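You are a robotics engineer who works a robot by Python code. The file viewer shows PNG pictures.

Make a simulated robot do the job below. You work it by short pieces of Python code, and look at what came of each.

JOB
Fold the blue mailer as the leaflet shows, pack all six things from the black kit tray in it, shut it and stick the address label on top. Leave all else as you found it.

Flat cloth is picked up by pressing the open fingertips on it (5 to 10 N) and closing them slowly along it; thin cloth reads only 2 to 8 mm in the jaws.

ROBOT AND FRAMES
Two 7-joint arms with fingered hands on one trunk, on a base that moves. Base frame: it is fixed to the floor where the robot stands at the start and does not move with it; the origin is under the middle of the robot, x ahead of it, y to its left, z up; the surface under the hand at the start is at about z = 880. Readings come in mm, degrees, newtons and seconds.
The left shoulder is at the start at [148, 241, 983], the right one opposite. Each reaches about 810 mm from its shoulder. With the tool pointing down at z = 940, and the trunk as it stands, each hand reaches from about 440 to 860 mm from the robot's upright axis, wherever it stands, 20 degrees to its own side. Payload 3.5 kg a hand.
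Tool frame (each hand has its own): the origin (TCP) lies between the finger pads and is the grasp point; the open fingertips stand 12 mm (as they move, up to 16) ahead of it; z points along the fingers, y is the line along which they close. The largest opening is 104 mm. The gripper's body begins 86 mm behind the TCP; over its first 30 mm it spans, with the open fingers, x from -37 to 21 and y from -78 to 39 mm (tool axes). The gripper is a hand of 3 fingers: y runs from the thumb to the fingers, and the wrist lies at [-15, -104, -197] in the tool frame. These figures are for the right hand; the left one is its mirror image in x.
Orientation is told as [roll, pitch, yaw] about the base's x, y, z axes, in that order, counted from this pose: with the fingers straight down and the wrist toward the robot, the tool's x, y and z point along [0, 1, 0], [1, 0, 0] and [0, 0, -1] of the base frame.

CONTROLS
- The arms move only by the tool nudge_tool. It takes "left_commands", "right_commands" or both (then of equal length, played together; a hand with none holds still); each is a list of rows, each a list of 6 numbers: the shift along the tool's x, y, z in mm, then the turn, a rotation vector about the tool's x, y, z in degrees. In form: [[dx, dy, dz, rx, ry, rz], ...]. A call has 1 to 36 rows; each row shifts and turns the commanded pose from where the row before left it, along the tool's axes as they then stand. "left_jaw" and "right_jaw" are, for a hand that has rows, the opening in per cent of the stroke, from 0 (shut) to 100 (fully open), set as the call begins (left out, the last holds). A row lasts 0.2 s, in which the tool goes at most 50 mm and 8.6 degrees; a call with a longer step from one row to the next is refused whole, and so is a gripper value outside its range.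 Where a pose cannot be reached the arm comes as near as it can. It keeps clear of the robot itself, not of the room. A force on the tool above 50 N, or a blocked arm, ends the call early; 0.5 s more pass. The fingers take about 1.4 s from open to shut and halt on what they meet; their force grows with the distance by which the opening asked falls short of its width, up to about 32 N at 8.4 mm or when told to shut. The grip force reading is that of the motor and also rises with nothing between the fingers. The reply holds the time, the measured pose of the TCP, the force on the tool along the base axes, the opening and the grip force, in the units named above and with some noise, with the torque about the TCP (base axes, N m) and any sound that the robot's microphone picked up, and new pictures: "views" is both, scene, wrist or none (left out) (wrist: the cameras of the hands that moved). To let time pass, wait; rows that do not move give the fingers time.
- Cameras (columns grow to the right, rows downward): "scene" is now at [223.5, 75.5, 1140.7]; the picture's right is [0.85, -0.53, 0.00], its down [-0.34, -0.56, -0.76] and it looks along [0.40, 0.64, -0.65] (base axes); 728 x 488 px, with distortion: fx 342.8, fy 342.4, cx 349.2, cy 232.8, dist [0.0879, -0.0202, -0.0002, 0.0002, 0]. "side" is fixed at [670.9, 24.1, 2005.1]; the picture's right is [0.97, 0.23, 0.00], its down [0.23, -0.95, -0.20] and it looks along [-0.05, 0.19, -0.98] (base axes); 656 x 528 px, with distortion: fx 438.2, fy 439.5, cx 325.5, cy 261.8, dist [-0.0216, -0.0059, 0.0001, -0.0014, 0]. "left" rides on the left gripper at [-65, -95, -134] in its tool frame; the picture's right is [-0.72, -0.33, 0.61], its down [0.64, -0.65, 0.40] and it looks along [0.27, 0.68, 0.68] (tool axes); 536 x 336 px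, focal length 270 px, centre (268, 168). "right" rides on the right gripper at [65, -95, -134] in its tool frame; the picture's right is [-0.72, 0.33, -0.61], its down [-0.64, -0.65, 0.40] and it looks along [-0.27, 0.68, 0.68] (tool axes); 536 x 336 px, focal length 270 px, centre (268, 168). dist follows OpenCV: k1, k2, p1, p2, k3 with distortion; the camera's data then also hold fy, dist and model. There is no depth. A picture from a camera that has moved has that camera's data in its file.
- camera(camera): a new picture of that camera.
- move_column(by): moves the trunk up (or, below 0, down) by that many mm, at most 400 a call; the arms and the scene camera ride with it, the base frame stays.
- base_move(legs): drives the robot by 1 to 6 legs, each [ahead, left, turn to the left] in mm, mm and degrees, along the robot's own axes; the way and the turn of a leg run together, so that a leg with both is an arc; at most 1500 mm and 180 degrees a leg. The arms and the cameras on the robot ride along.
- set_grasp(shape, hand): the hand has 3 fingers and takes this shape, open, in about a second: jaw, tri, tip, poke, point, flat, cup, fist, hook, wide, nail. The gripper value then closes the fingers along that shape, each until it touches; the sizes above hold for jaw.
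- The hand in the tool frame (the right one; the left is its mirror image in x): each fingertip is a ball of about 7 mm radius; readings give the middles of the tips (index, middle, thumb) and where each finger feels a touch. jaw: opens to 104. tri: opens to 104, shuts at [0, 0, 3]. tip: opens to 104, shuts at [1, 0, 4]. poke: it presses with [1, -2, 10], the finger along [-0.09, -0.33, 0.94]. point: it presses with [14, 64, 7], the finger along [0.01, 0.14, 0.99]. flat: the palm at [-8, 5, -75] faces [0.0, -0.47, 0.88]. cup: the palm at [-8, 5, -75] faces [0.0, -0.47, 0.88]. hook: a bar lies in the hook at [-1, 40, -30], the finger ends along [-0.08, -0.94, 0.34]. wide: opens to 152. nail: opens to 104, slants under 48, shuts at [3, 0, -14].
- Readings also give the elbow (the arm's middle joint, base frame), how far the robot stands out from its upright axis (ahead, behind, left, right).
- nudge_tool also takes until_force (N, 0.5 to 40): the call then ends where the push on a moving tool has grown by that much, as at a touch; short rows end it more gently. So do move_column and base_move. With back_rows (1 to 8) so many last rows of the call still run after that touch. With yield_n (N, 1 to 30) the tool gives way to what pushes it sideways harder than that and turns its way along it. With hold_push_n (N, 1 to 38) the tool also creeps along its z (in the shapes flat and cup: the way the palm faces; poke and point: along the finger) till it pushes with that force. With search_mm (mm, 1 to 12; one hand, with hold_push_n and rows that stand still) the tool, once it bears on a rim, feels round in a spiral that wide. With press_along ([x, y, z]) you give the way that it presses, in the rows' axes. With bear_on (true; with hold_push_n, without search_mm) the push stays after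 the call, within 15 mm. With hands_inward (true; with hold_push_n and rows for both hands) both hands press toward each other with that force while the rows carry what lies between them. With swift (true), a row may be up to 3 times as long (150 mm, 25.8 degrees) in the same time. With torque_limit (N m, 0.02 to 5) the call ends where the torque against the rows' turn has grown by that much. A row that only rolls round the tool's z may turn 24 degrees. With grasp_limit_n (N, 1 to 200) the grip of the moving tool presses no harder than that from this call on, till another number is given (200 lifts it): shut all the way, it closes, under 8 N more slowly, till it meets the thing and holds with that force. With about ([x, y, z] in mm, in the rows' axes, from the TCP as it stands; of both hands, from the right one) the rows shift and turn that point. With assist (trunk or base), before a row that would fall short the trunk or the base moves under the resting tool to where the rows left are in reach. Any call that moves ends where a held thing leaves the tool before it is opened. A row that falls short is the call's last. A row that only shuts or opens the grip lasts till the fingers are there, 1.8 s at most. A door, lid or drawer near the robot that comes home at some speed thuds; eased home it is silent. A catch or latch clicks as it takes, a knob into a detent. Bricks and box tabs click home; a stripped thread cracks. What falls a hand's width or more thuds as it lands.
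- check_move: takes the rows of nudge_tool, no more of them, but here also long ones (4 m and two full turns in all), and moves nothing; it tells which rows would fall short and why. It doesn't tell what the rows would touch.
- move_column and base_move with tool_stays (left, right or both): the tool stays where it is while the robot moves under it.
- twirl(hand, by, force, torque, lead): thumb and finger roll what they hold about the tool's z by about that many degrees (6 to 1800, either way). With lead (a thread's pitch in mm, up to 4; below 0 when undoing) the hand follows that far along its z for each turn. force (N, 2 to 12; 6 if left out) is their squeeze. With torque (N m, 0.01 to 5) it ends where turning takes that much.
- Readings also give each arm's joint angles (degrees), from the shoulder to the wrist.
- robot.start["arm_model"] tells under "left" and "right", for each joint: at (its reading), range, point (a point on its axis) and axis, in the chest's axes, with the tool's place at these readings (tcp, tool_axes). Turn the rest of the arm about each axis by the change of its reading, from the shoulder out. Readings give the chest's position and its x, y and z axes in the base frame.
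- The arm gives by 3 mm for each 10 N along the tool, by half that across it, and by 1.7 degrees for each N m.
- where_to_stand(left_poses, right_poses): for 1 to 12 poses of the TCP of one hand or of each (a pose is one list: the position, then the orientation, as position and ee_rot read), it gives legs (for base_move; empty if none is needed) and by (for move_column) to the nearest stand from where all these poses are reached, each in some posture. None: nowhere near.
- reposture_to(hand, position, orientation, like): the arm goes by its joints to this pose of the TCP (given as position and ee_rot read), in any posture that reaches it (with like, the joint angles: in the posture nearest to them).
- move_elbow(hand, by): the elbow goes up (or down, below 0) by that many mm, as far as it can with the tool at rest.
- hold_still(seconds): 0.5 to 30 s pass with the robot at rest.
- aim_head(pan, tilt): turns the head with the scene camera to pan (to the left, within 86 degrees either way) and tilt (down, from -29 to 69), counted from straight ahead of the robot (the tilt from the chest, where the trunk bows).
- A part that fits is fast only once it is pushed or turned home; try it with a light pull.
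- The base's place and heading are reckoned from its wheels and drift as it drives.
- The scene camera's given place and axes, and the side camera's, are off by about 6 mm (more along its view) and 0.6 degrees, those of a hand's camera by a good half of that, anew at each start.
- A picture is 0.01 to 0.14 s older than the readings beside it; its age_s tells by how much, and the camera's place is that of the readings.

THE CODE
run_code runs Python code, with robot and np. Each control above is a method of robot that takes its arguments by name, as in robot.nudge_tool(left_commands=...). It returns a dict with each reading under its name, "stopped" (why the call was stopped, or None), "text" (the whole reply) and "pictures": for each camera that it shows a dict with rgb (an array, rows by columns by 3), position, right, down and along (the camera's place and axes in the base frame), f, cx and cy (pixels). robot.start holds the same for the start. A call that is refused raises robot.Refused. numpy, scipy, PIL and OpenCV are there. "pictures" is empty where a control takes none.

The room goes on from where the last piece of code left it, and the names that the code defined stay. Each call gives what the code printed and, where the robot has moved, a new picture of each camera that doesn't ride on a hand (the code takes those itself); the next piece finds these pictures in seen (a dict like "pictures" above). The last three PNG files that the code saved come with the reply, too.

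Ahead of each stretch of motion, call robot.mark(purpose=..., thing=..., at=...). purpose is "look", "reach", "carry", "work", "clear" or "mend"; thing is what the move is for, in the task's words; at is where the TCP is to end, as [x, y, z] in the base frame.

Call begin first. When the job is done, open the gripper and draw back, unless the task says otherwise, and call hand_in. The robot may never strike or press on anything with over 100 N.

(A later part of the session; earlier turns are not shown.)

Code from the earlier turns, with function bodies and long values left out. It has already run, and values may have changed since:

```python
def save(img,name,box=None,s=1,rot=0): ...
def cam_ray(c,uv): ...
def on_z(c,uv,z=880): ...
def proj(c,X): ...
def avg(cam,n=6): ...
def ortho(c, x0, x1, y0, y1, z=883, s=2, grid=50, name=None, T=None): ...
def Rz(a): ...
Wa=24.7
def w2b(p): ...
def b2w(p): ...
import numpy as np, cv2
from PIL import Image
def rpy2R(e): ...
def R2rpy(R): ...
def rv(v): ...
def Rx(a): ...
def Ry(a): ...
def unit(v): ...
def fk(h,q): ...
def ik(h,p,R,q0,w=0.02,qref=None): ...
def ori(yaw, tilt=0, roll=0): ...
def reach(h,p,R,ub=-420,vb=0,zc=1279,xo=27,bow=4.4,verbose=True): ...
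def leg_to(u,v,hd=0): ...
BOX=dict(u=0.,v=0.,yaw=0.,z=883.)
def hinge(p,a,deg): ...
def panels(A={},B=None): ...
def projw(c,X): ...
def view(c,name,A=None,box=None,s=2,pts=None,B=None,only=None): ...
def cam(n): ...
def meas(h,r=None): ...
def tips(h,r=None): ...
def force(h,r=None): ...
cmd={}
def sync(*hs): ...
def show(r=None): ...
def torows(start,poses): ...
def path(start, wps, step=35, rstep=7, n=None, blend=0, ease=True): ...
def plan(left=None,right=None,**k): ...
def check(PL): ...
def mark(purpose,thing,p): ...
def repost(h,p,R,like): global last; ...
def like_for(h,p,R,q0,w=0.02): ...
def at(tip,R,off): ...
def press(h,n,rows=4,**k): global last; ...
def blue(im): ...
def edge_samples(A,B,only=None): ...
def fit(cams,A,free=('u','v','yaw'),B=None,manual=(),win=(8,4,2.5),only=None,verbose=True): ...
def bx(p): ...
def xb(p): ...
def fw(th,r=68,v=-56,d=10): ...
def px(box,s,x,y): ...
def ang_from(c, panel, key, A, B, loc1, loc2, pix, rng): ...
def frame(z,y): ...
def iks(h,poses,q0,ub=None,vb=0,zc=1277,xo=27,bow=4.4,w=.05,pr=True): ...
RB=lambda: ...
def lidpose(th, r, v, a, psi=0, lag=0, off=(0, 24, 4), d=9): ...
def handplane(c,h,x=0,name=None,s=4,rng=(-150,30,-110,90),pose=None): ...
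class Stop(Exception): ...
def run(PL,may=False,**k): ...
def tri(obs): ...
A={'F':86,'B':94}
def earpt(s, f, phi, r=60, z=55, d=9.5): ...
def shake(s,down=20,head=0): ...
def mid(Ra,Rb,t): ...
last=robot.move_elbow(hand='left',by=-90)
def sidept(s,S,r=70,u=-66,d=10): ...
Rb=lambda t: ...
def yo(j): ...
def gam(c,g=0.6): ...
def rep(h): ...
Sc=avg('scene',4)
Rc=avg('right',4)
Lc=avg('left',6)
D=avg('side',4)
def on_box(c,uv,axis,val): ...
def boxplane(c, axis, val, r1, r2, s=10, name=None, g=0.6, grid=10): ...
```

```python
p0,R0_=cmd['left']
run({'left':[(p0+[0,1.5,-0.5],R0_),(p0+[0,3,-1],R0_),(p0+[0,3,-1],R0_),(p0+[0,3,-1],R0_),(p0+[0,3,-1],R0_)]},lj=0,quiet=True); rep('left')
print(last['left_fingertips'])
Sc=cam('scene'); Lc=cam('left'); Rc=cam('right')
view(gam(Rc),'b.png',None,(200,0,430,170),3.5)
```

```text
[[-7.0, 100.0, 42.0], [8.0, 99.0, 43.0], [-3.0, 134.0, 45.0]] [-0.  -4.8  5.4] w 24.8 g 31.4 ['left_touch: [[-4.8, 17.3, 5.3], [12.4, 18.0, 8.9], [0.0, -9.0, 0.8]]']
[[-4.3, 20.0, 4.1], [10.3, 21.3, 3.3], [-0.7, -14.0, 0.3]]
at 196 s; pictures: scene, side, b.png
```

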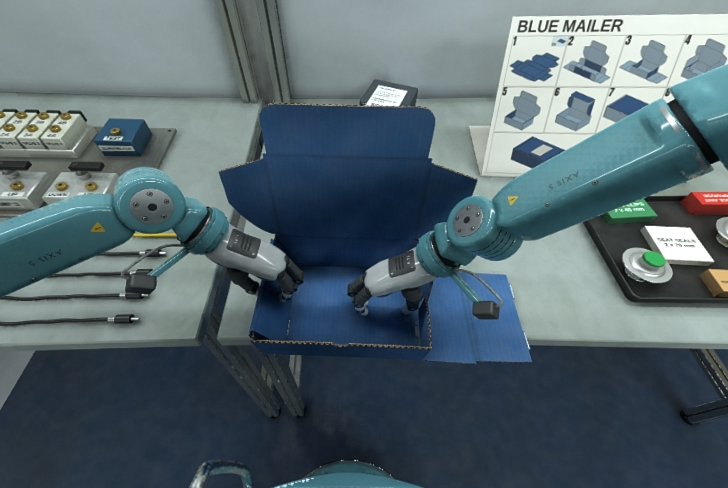

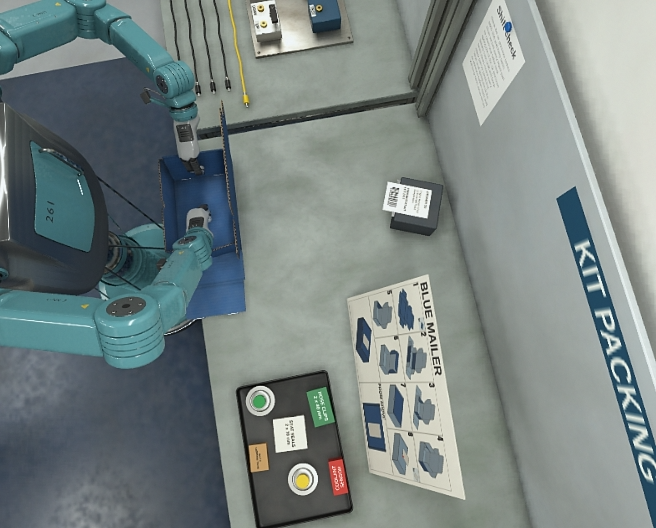

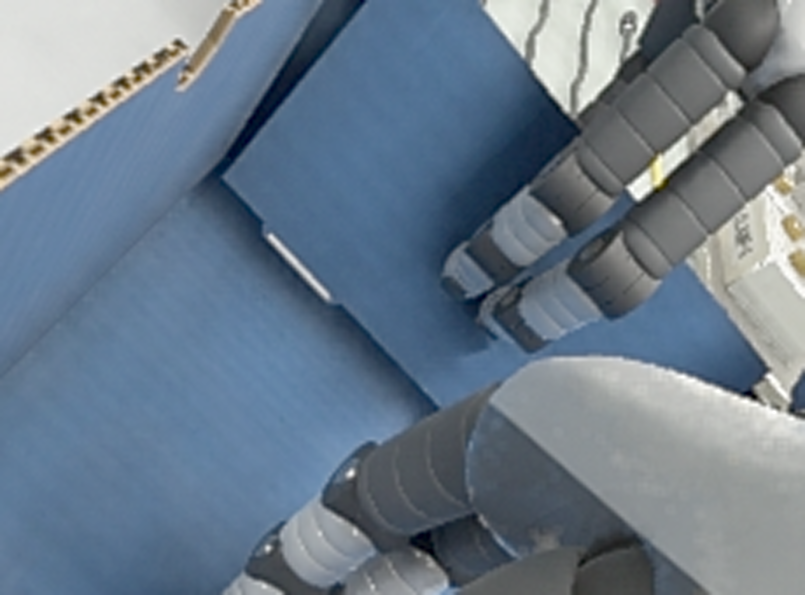

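```python
mark('work','left inner panel of the mailer',bx([0,118,26]))
run(plan(left=[at(bx([0,88,40]),Rb(6),[2,yo(34),4])],n=2,ease=False),lj=34,quiet=True); rep('left')
run(plan(left=[at(bx([0,87,27]),Rb(10),[2,yo(34),4])],n=3,ease=False),quiet=True); rep('left')
Rc1=cam('right')
p0,R0_=cmd['left']
run({'left':[(p0+[0,2*k,-0.5*k],R0_) for k in (1,2,3,3.5,3.5,3.5)]},lj=0,quiet=True); rep('left')
print(last['left_fingertips'])
Sc=cam('scene'); Lc=cam('left'); Rc=cam('right')
Image.fromarray(np.hstack([view(gam(Rc1),None,None,(220,0,410,170),3),view(gam(Rc),None,None,(220,0,410,170),3)])).save('a.png')
```

```text
[[-7.0, 90.0, 41.0], [9.0, 87.0, 41.0], [-1.0, 134.0, 38.0]] [-0.2  0.8  1.9] w 36.0 g 0.1 ['left_touch: [[-5.0, 20.2, 5.6], -, [0.9, -13.0, 2.0]]']
[[-8.0, 90.0, 26.0], [9.0, 88.0, 26.0], [-2.0, 135.0, 18.0]] [0.4 0.9 0.2] w 35.0 g 1.3 ['left_touch: [[-6.5, 17.5, 4.2], -, [0.0, -15.4, 4.9]]']
[[-9.0, 113.0, 21.0], [7.0, 113.0, 22.0], [-4.0, 132.0, 20.0]] [0.4 8.6 0. ] w 14.5 g 32.1 ['left_touch: [[-5.4, 5.6, 0.8], [11.7, 5.8, -0.4], [0.2, -3.4, 0.8]]']
[[-5.1, 10.3, 2.1], [11.0, 10.8, 1.6], [-0.4, -8.3, -0.3]]
at 200 s; pictures: scene, side, a.png
```

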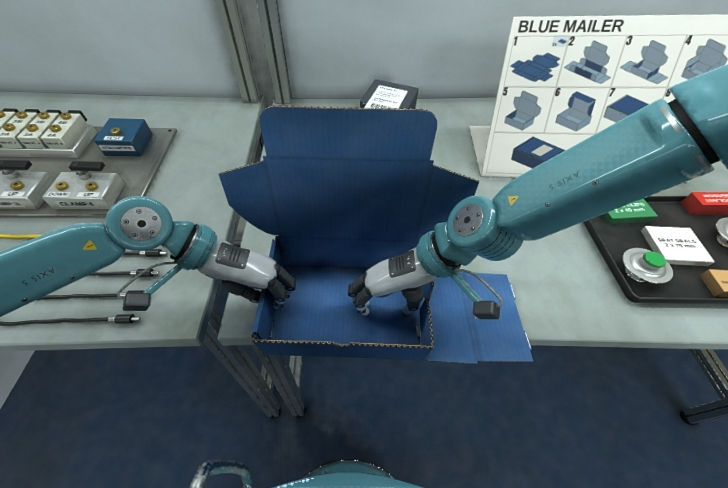

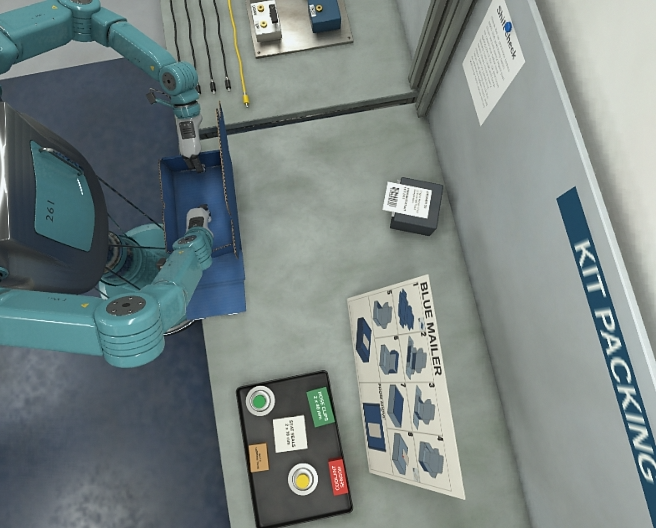

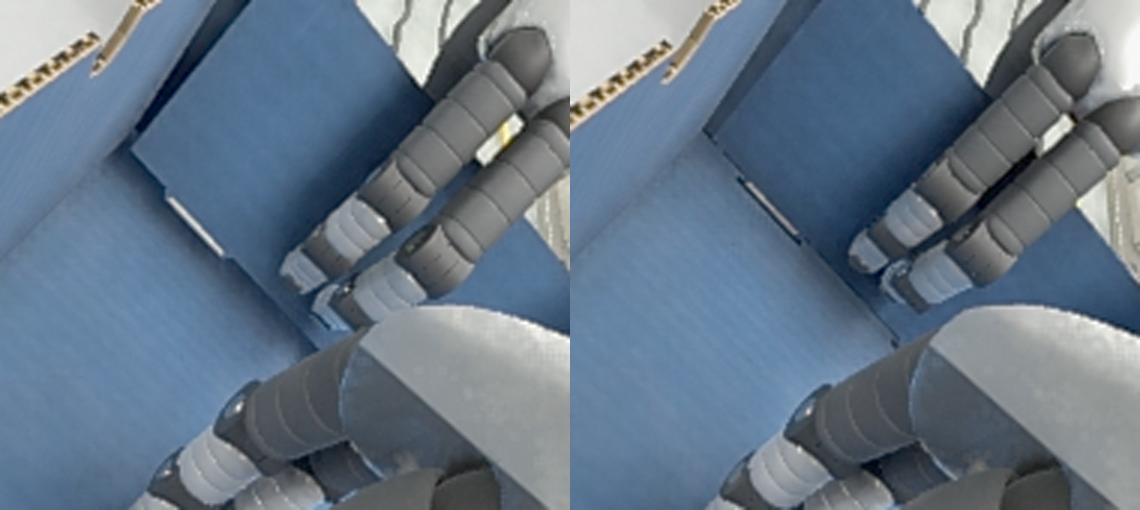

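```python
print([l for l in last['text'].split('\n') if not l.startswith(('left_','right_','chest','trunk','robot','stands','head'))])
p0,R0_=cmd['left']
mark('clear','left side wall of the mailer',p0+[0,0,80])
run({'left':[(p0+[0,1,0],R0_)]*2},lj=30)
run(plan(left=[(p0+[0,4,45],R0_),(p0+[0,4,85],Rb(4))],step=25))
Sc=avg('scene',2); Lc=avg('left',2); Rc=avg('right',3)
view(gam(Rc),'a.png',None,(220,0,440,170),4); view(gam(Lc),'b.png',None,None,1.8)
```

```text
['time: 200.3', "left joints allow a turn about the tool's z of: [270.0, -30.0]"]
t 201.3 stopped: None
  l [-54.7 123.1 906.2] rpy [ -0.1  -9.9 -91.7] F [ 0.1 -0.6  1.8] w 29.2 g 0.1 q [44, 48, -61, 103, -84, 55, 122] tips [[-61, 104, 907], [-44, 103, 908], [-55, 141, 903]]
  r [-62.3 -62.7 894.5] rpy [ 0.1 -0.3 88.1] F [-0.3 -2.7 21.6] w 55.0 g 0.1 q [106, 20, -145, 106, -15, 4, 96] tips [[-67, -28, 891], [-50, -29, 891], [-64, -97, 892]]
  > left_touch: [[-6.1, 13.0, 2.9], -, -]
  > right_still pressing with: 22
  > right_touch: [[9.8, 38.0, 12.1], [-8.4, 33.7, 12.0], [4.7, -38.8, 12.0]]
  > left joints allow a turn about the tool's z of: [270.0, -30.0]
t 202.9 stopped: None
  l [-54.8 128.5 990.4] rpy [ -0.4  -4.  -91.8] F [-0.3  0.1  0.1] w 32.2 g 0.0 q [55, 50, -60, 112, -86, 65, 138] tips [[-61, 106, 988], [-45, 105, 987], [-54, 152, 986]]
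  r [-60.7 -64.1 894.4] rpy [ 0.1 -0.1 88.1] F [ 0.4 -2.6 22.5] w 53.9 g 0.0 q [106, 20, -146, 106, -14, 4, 97] tips [[-66, -30, 891], [-48, -31, 890], [-61, -97, 890]]
  > right_still pressing with: 22
  > right_touch: [[9.8, 35.8, 12.2], [-10.5, 34.5, 11.8], [4.6, -39.1, 12.1]]
  > left joints allow a turn about the tool's z of: [330.0, -20.0]
at 203 s; pictures: scene, side, a.png, b.png
```

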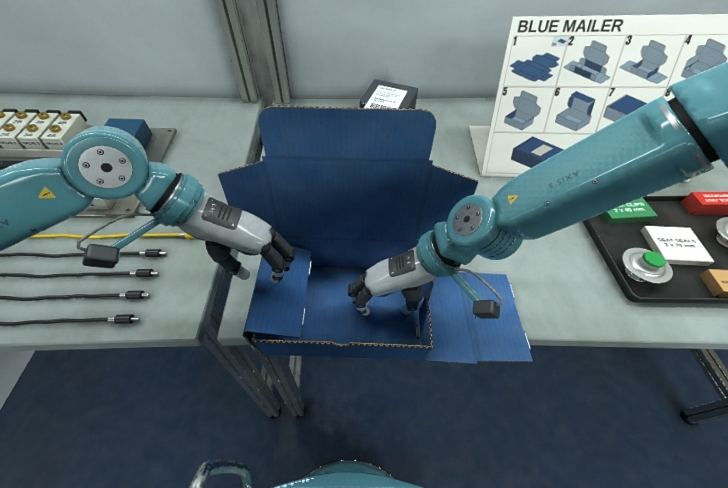

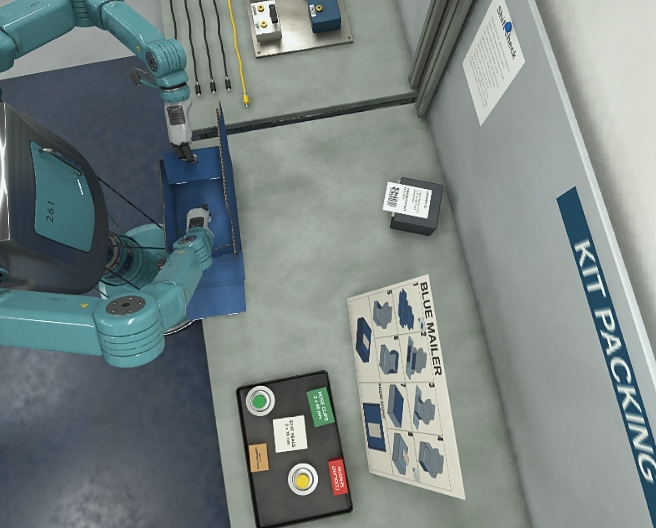

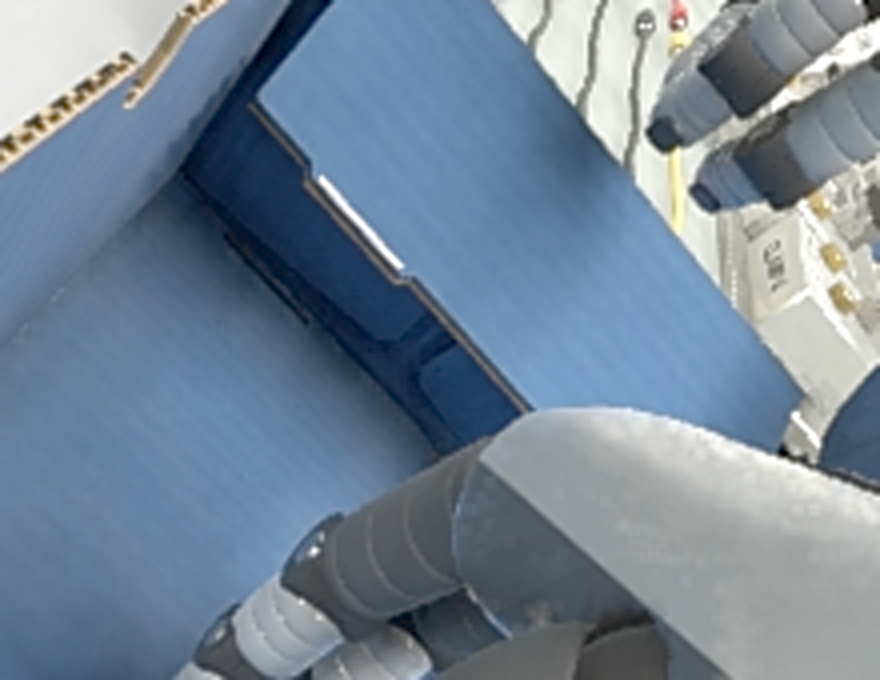

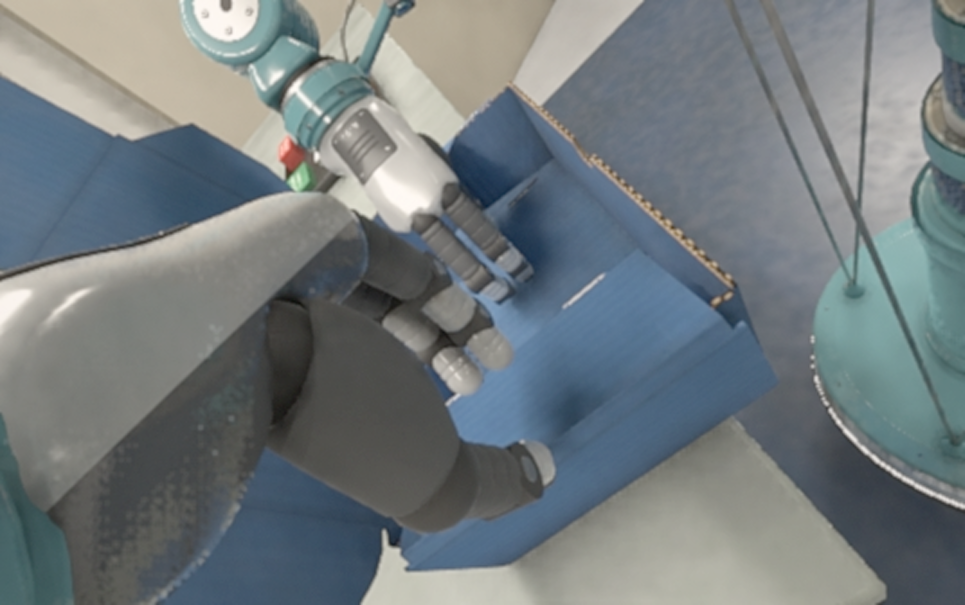

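```python
def snd(): return [l for l in last['text'].split('\n') if not l.startswith(('time','left_','right_','left j','right j','chest','trunk','robot','stands','head'))]
mark('mend','left inner panel of the mailer',bx([0,125,18]))
run(plan(left=[at(bx([0,76,92]),Rb(14),[2,yo(58),4]),at(bx([0,66,64]),Rb(14),[2,yo(58),4])],n=5),lj=58,quiet=True); rep('left')
for j,v,z,t,n in [(47,74,42,12,2),(35,87,24,10,2)]:
    run(plan(left=[at(bx([0,v,z]),Rb(t),[2,yo(j),4])],n=n,ease=False),lj=j,quiet=True); rep('left')
p0,R0_=cmd['left']; pe=bx([0,125.5,20])
run({'left':[(p0+(pe-p0)*k,R0_) for k in (.4,.8,1,1,1,1,1,1)]},lj=0,quiet=True); rep('left'); print(snd())
print(last['left_fingertips'])
Sc=avg('scene',2); Rc=avg('right',4)
view(gam(Rc),'a.png',None,(255,30,345,130),9)
```

```text
[[-6.0, 68.0, 62.0], [10.0, 67.0, 61.0], [-1.0, 140.0, 44.0]] [-0.1  0.9  0.4] w 59.2 g 0.0 ['left_touch: [-, [14.2, 35.5, 12.8], [-0.8, -30.7, 3.7]]']
[[-10.0, 81.0, 41.0], [7.0, 80.0, 42.0], [-5.0, 133.0, 30.0]] [-0.9  0.4  0. ] w 40.6 g 1.8 ['left_touch: [[-6.0, 21.1, 6.0], -, [0.0, -20.8, 3.8]]']
[[-8.0, 94.0, 26.0], [8.0, 93.0, 26.0], [-2.0, 133.0, 19.0]] [0.2 4.  2.6] w 30.7 g 3.7 ['left_touch: [[-5.7, 13.9, 4.7], -, [0.0, -13.2, 2.6]]']
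[[-8.0, 115.0, 19.0], [9.0, 114.0, 19.0], [-1.0, 131.0, 17.0]] [ 1.5 -0.6  0.7] w 12.1 g 31.9 ['left_touch: [[-7.6, 5.4, 2.1], [10.3, 7.5, 1.1], [-1.3, -2.5, 2.2]]']
[]
[[-6.8, 9.4, 2.2], [9.7, 10.7, 1.7], [-0.5, -6.5, 0.9]]
at 210 s; pictures: scene, side, a.png
```

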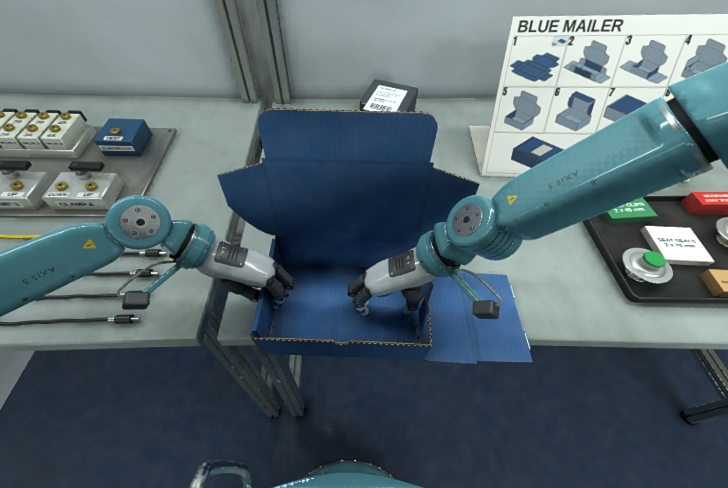

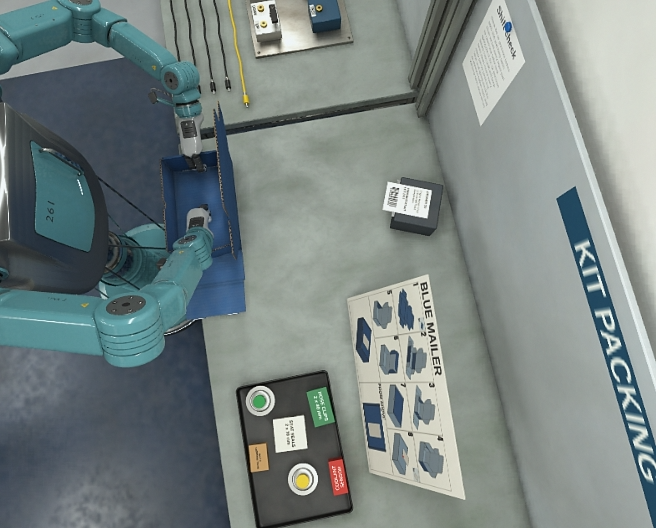

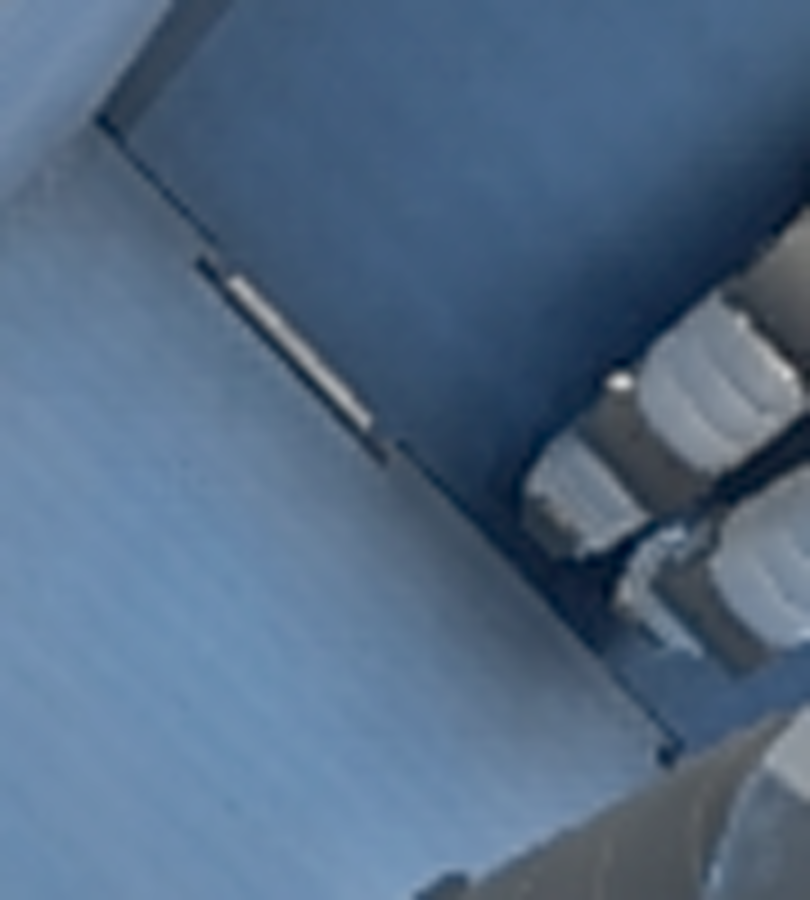

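```python
p0,R0_=cmd['left']; Rc0=Rc
mark('work','left inner panel of the mailer',p0+[0,0,-7])
run({'left':[(p0+[0,0,-1.5*k],Rb(10-0.6*k)) for k in (1,2,3,4,5,6)]},until_force=30,quiet=True); rep('left'); print(snd())
Rc=avg('right',3); Lc=avg('left',2)
Image.fromarray(np.hstack([view(gam(Rc0),None,None,(260,35,330,115),7),view(gam(Rc),None,None,(260,35,330,115),7)])).save('a.png')
view(gam(Lc),'b.png',None,None,2)
```

```text
[[-8.0, 114.0, 17.0], [10.0, 114.0, 17.0], [-1.0, 131.0, 17.0]] [-0.4  1.6 17.7] w 11.3 g 31.5 ['left_touch: [[-8.1, 5.1, 2.0], [9.3, 5.4, 1.0], [-1.5, -3.0, 0.7]]']
[]
at 211 s; pictures: scene, side, a.png, b.png
```

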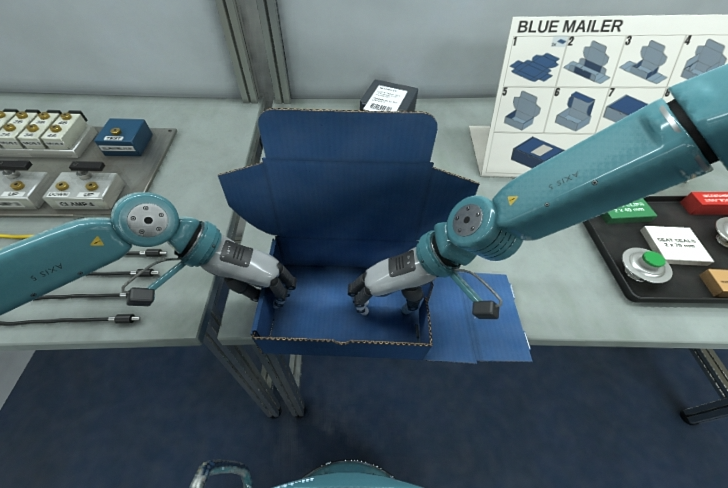

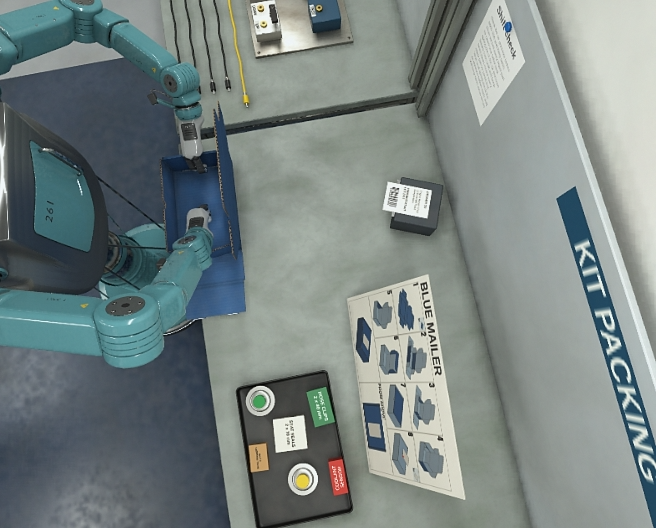

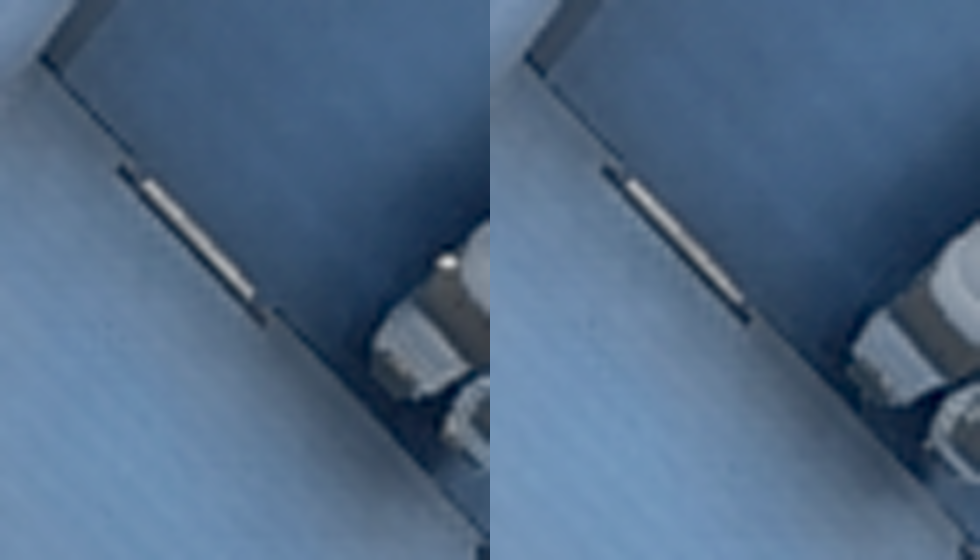

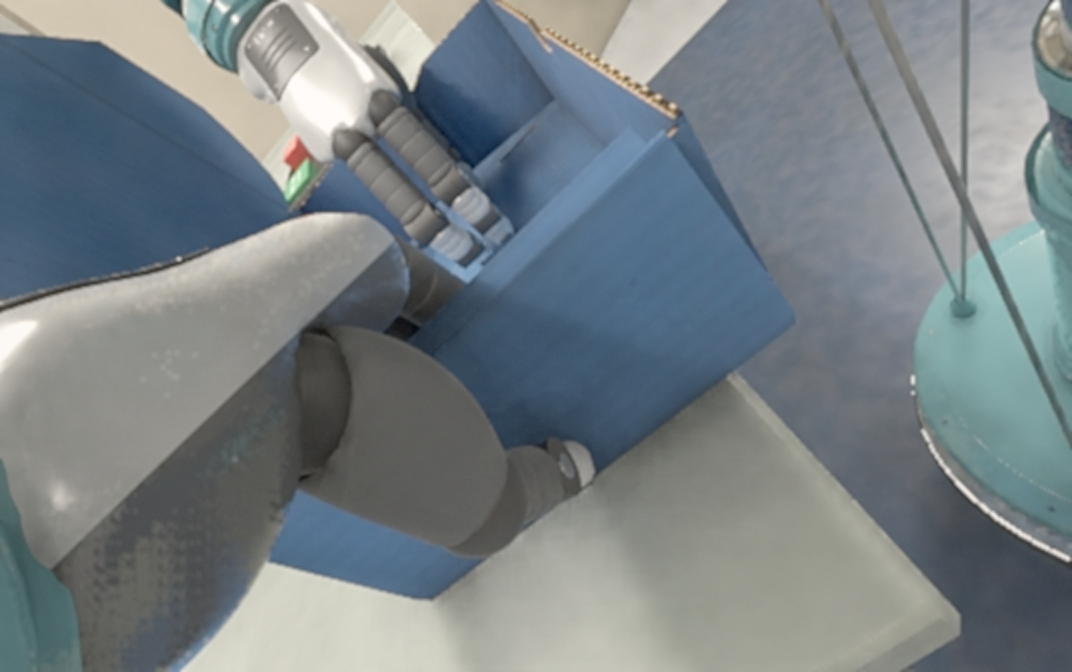

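```python
p0,R0_=cmd['left']; Rc0=Rc
run({'left':[(p0+[0,0,-1.5*k],Rb(6.4-0.6*k)) for k in (1,2,3,4,5,6)]},until_force=17,quiet=True); rep('left'); print(snd())
Rc=avg('right',3); Lc=avg('left',2)
Image.fromarray(np.hstack([view(gam(Rc0),None,None,(260,35,330,115),7),view(gam(Rc),None,None,(260,35,330,115),7)])).save('a.png')
view(gam(Lc),'b.png',None,(200,20,420,200),4)
```

```text
[[-9.0, 114.0, 16.0], [10.0, 113.0, 16.0], [-2.0, 130.0, 16.0]] [-1.1  3.5 31.7] w 11.3 g 31.6 ['left_touch: [[-9.2, 6.1, 1.7], [9.9, 5.6, 0.7], [-2.3, -3.5, 1.2]]']
[]
at 213 s; pictures: scene, side, a.png, b.png
```

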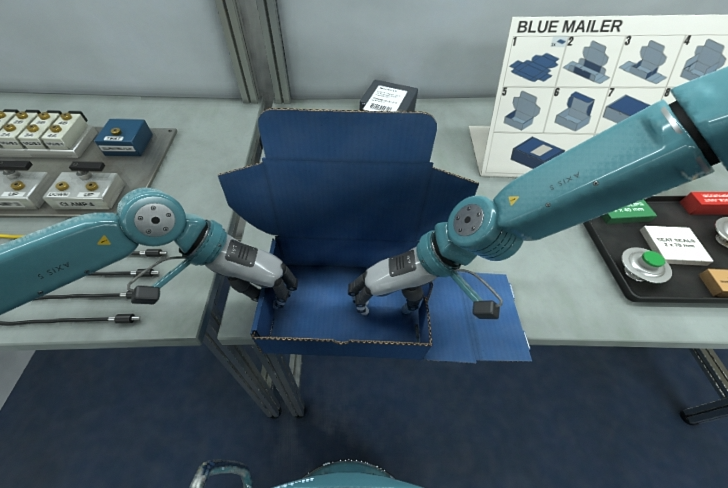

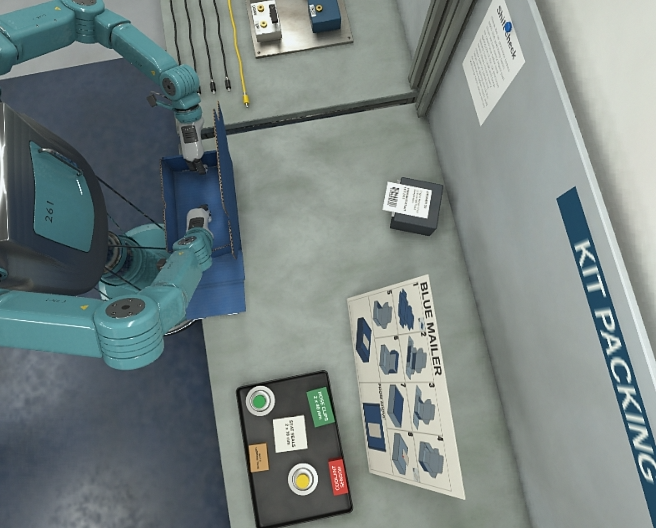

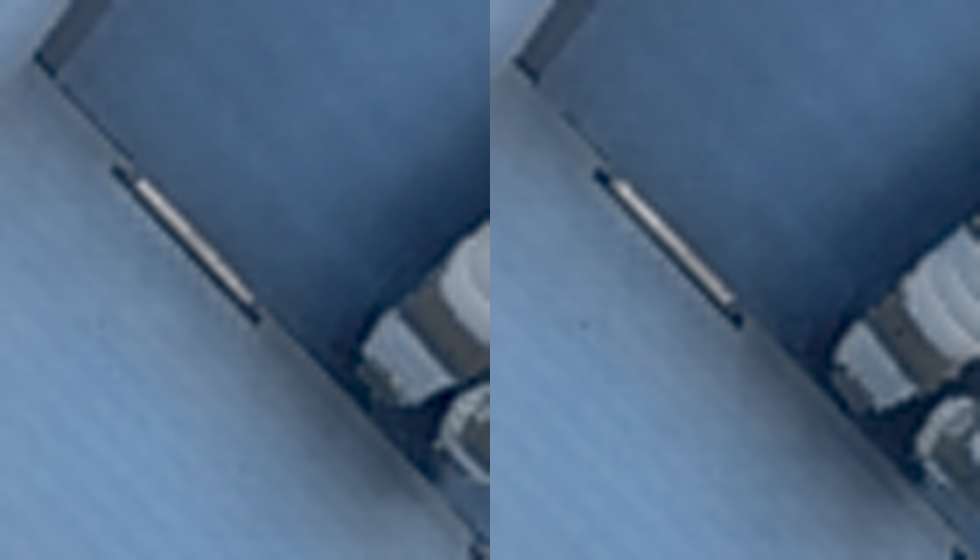

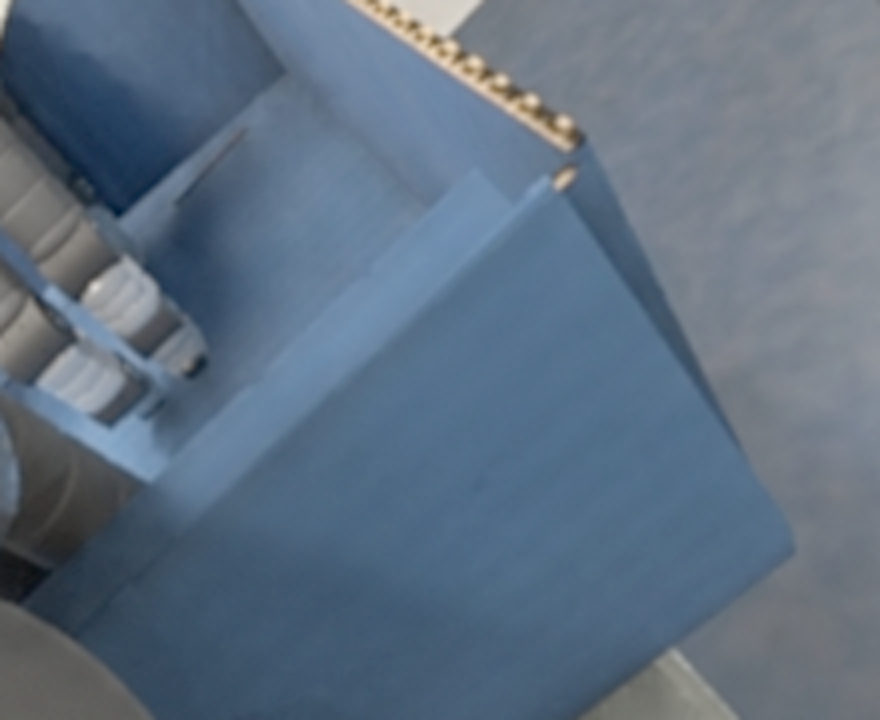

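```python
print([k for k in last.keys()])
pm,Rm=meas('left')
# after the stop the commanded pose is unknown: unload by the measured push
last=robot.nudge_tool(left_commands=[[0,0,-3,0,0,0]]*3); rep('left'); print(snd()); sync('left')
Rc0=avg('right',2)
last=robot.nudge_tool(left_commands=[[0]*6]*2,left_jaw=26); rep('left'); print(snd()); sync('left')
Rc=avg('right',3)
Image.fromarray(np.hstack([view(gam(Rc0),None,None,(260,35,330,115),7),view(gam(Rc),None,None,(260,35,330,115),7)])).save('a.png')
```

```text
['stopped', 'text', 'time', 'left_position', 'left_ee_rot', 'left_contact_force', 'left_moment', 'left_gripper_width', 'left_grasp_force', 'left_shape', 'left_fingertips', 'left_touch', 'left_joint angles', 'left_elbow', 'right_position', 'right_ee_rot', 'right_contact_force', 'right_still pressing with', 'right_moment', 'right_gripper_width', 'right_grasp_force', 'right_shape', 'right_fingertips', 'right_touch', 'right_joint angles', 'right_elbow', "left joints allow a turn about the tool's z of", 'trunk travel left (down, up)', 'robot x, y, heading', 'stands out', 'chest position', 'chest axes', 'head pan, tilt', 'pictures']
[[-7.0, 114.0, 16.0], [12.0, 114.0, 18.0], [0.0, 131.0, 18.0]] [ 1.6 -2.2 14.8] w 11.1 g 31.8 ['left_touch: [[-8.4, 6.6, 1.9], [10.5, 7.1, 2.2], [-2.5, -2.5, 1.1]]']
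[]
[[-5.0, 104.0, 17.0], [13.0, 104.0, 16.0], [2.0, 145.0, 15.0]] [ 0.6 -2.1  0.6] w 28.5 g 0.1 ['left_touch: [[-5.8, 14.6, 5.8], -, -]']
[]
at 218 s; pictures: scene, side, a.png
```

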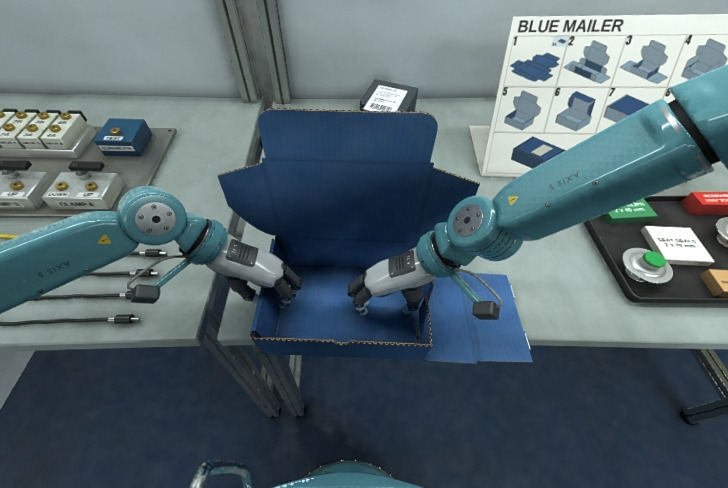

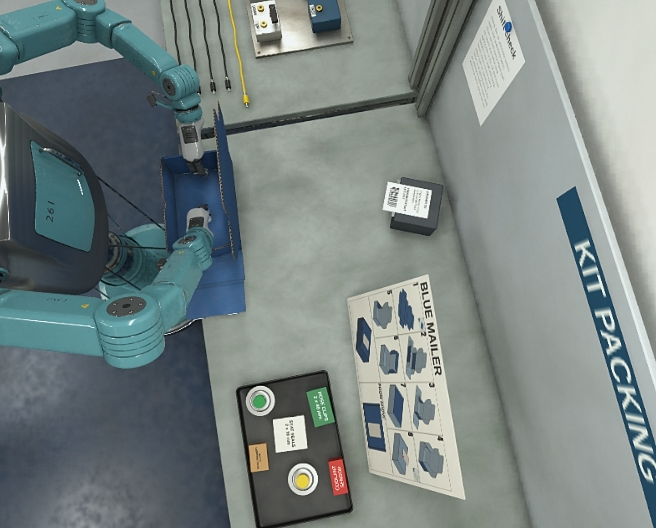

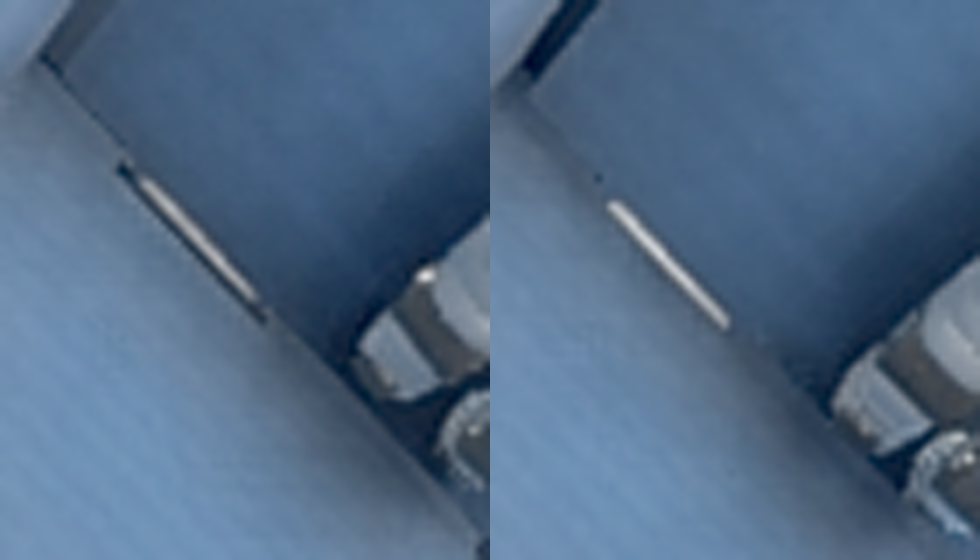

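```python
mark('work','left inner panel of the mailer',bx([22,125,20]))
run({'left':[(bx([12,124,20]),Rb(7)),(bx([22,124,21]),Rb(8))]},quiet=True)
last=robot.nudge_tool(left_commands=[[0]*6]*3,left_jaw=0,grasp_limit_n=10); rep('left'); print(snd())
Rc0=avg('right',3); view(gam(Rc0),'a.png',None,(260,35,330,115),7)
sync('right'); p0,R0_=cmd['right']; Rp=RB()@ori(90,22); FR=np.array([-2.7,35,4.])
wr=[(p0+[-3,0,35],R0_),at(bx([-26,10,95]),RB()@ori(90,10),FR),at(bx([-32,85,104]),Rp,FR),at(bx([-32,121,99]),Rp,FR)]
PL=plan(right=wr,step=26,rstep=6,blend=12); ok=check(PL)
iks('right',wr,last['right_joint angles']);
```

```text
[[13.0, 113.0, 11.0], [30.0, 112.0, 11.0], [19.0, 132.0, 8.0]] [-0.3  4.2  0.6] w 10.2 g 10.4 ['left_touch: [[-5.6, 9.6, 3.1], [10.5, 8.9, 2.2], [-0.3, 0.3, 3.4]]']
[]
check(10 rows): every row is in reach
[ 111   22 -145  110  -30    5  114] 0.3 elbow [-110 -339 1340] wrist [ -52 -168 1126]
[ 112   27 -138  117  -29    2  114] 0.0 elbow [-118 -359 1341] wrist [ -74 -157 1153]
[  97   25 -125  112  -33   -2  112] 0.0 elbow [-107 -348 1273] wrist [ -79 -114 1122]
[  96   18 -124  108  -31   -4  113] 0.0 elbow [ -96 -312 1271] wrist [ -78  -78 1117]
at 221 s; pictures: scene, side, a.png
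```

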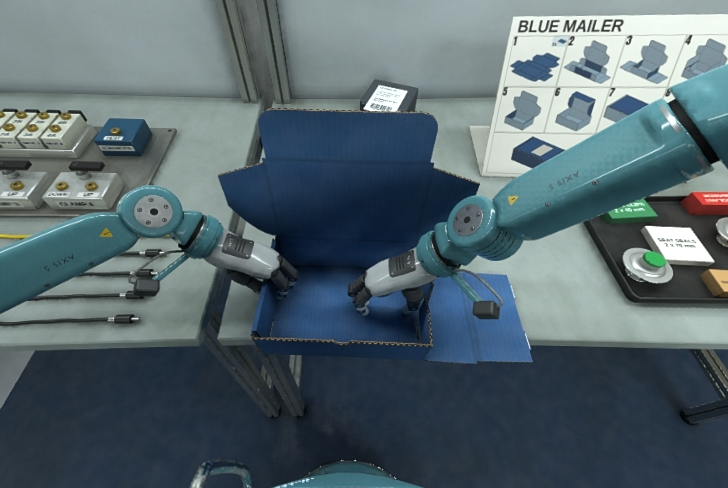

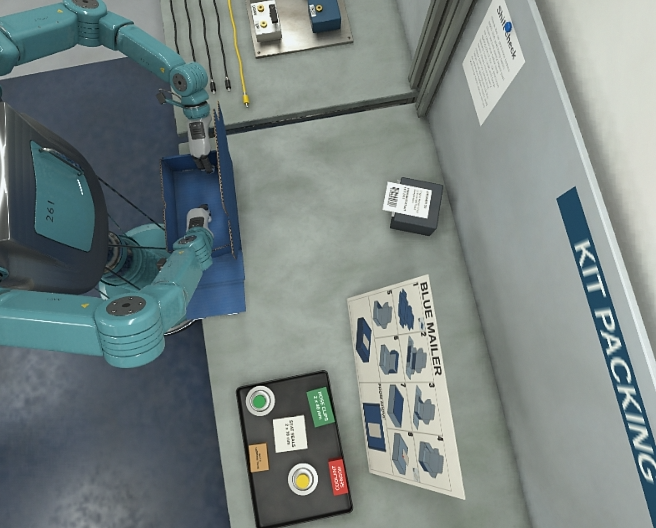

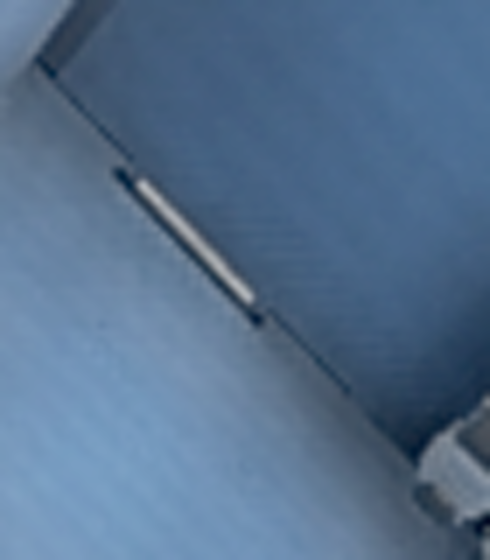

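```python
sync('left')
wr[-1]=at(bx([-32,119,97]),Rp,FR)
PL=plan(right=wr,step=26,rstep=6,blend=12)
mark('reach','left side wall of the mailer',wr[-1][0])
run(PL); rep('right'); rep('left')
Sc=avg('scene',2); Lc=avg('left',3); Rc=avg('right',3)
view(gam(Lc),'a.png',None,(160,0,440,230),3.5,tips('right')); view(gam(Rc),'b.png',None,None,2,tips('right'))
```

```text
t 223.9 stopped: None
  l [-31.4 129.1 895.3] rpy [  0.2  -7.6 -92. ] F [0.2 0.9 0.3] w 8.9 g 9.7 q [46, 45, -62, 96, -85, 58, 120] tips [[-38, 115, 894], [-21, 114, 895], [-32, 135, 891]]
  r [-90.2  89.1 960.6] rpy [  0.4 -21.7  88.2] F [ 0.3 -0.5  0.2] w 53.8 g 0.0 q [93, 19, -123, 108, -12, -4, 92] tips [[-95, 122, 970], [-79, 122, 970], [-92, 58, 944]]
  > left_touch: [[-6.5, 8.9, 3.3], [12.2, 10.1, 2.0], [-0.4, 0.4, 2.6]]
  > right joints allow a turn about the tool's z of: [160.0, -290.0]
[[-43.0, 116.0, 86.0], [-28.0, 116.0, 86.0], [-38.0, 52.0, 61.0]] [ 0.3 -0.5  0.2] w 53.8 g 0.0 []
[[14.0, 111.0, 11.0], [31.0, 111.0, 11.0], [20.0, 131.0, 8.0]] [0.2 0.9 0.3] w 8.9 g 9.7 ['left_touch: [[-6.5, 8.9, 3.3], [12.2, 10.1, 2.0], [-0.4, 0.4, 2.6]]']
at 224 s; pictures: scene, side, a.png, b.png
```

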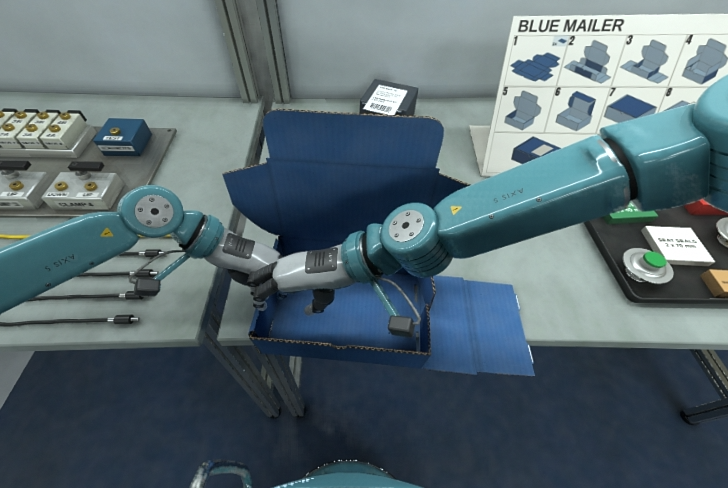

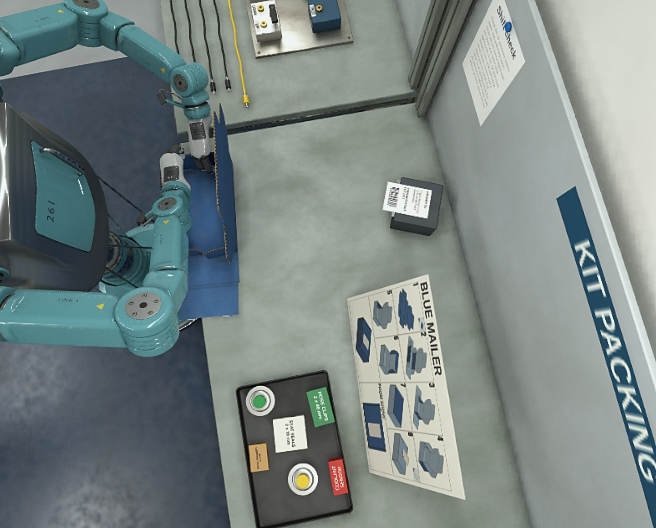

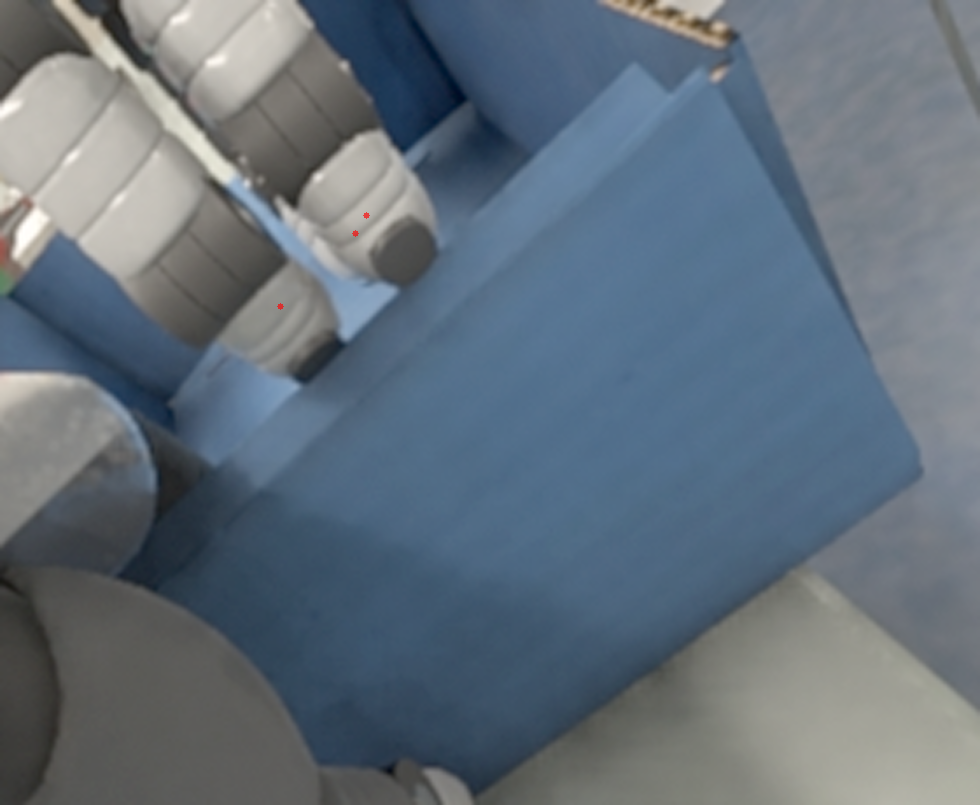

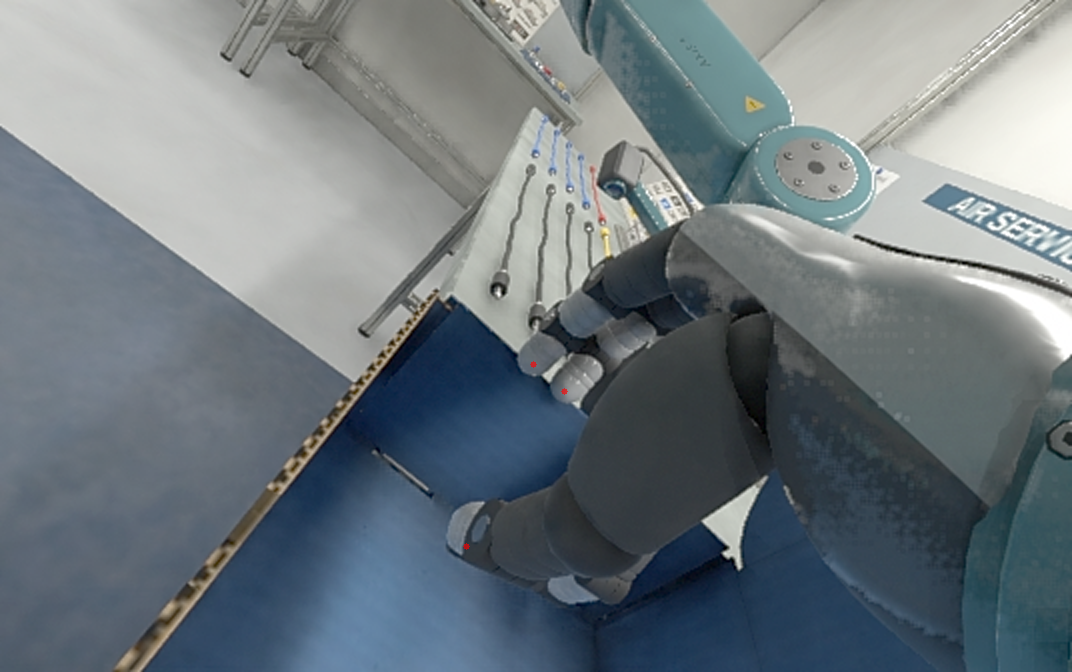

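```python
sync()
A.update(SL=90,PL=90,IL=90,eBL=90,eFL=90,F=87,B=87)
man=[(Sc,'IR',(-75,-286),np.array([534.5,375.5])),(Sc,'IR',(75,-286),np.array([512.5,285]))]
a1,b1=fit([Sc],A,free=('u','v','yaw','B'),B={**BOX,'u':-62,'yaw':-4.5},manual=man,only=['IR','SR','tuck','dL','SL'],win=(4,2.5))
view(Sc,'a.png',a1,(200,90,560,400),2.5,B=b1)
# where the fold's top lies in the right hand's own camera
c=Rc; print(np.round(on_box(Rc,[px((0,0),2,*p) for p in [(455,297),(515,355),(705,525)]],2,79),1))
```

```text
fit {'u': -58.1, 'v': 4.3, 'yaw': -4.9, 'B': 86.2} n [75] med 0.54
  manual res [-0.2 -0.6 -0.6 -0.1]
[[-79.  131.3  79. ]
 [-47.5 127.1  79. ]
 [ 65.2 122.1  79. ]]
at 224 s; pictures: a.png
```

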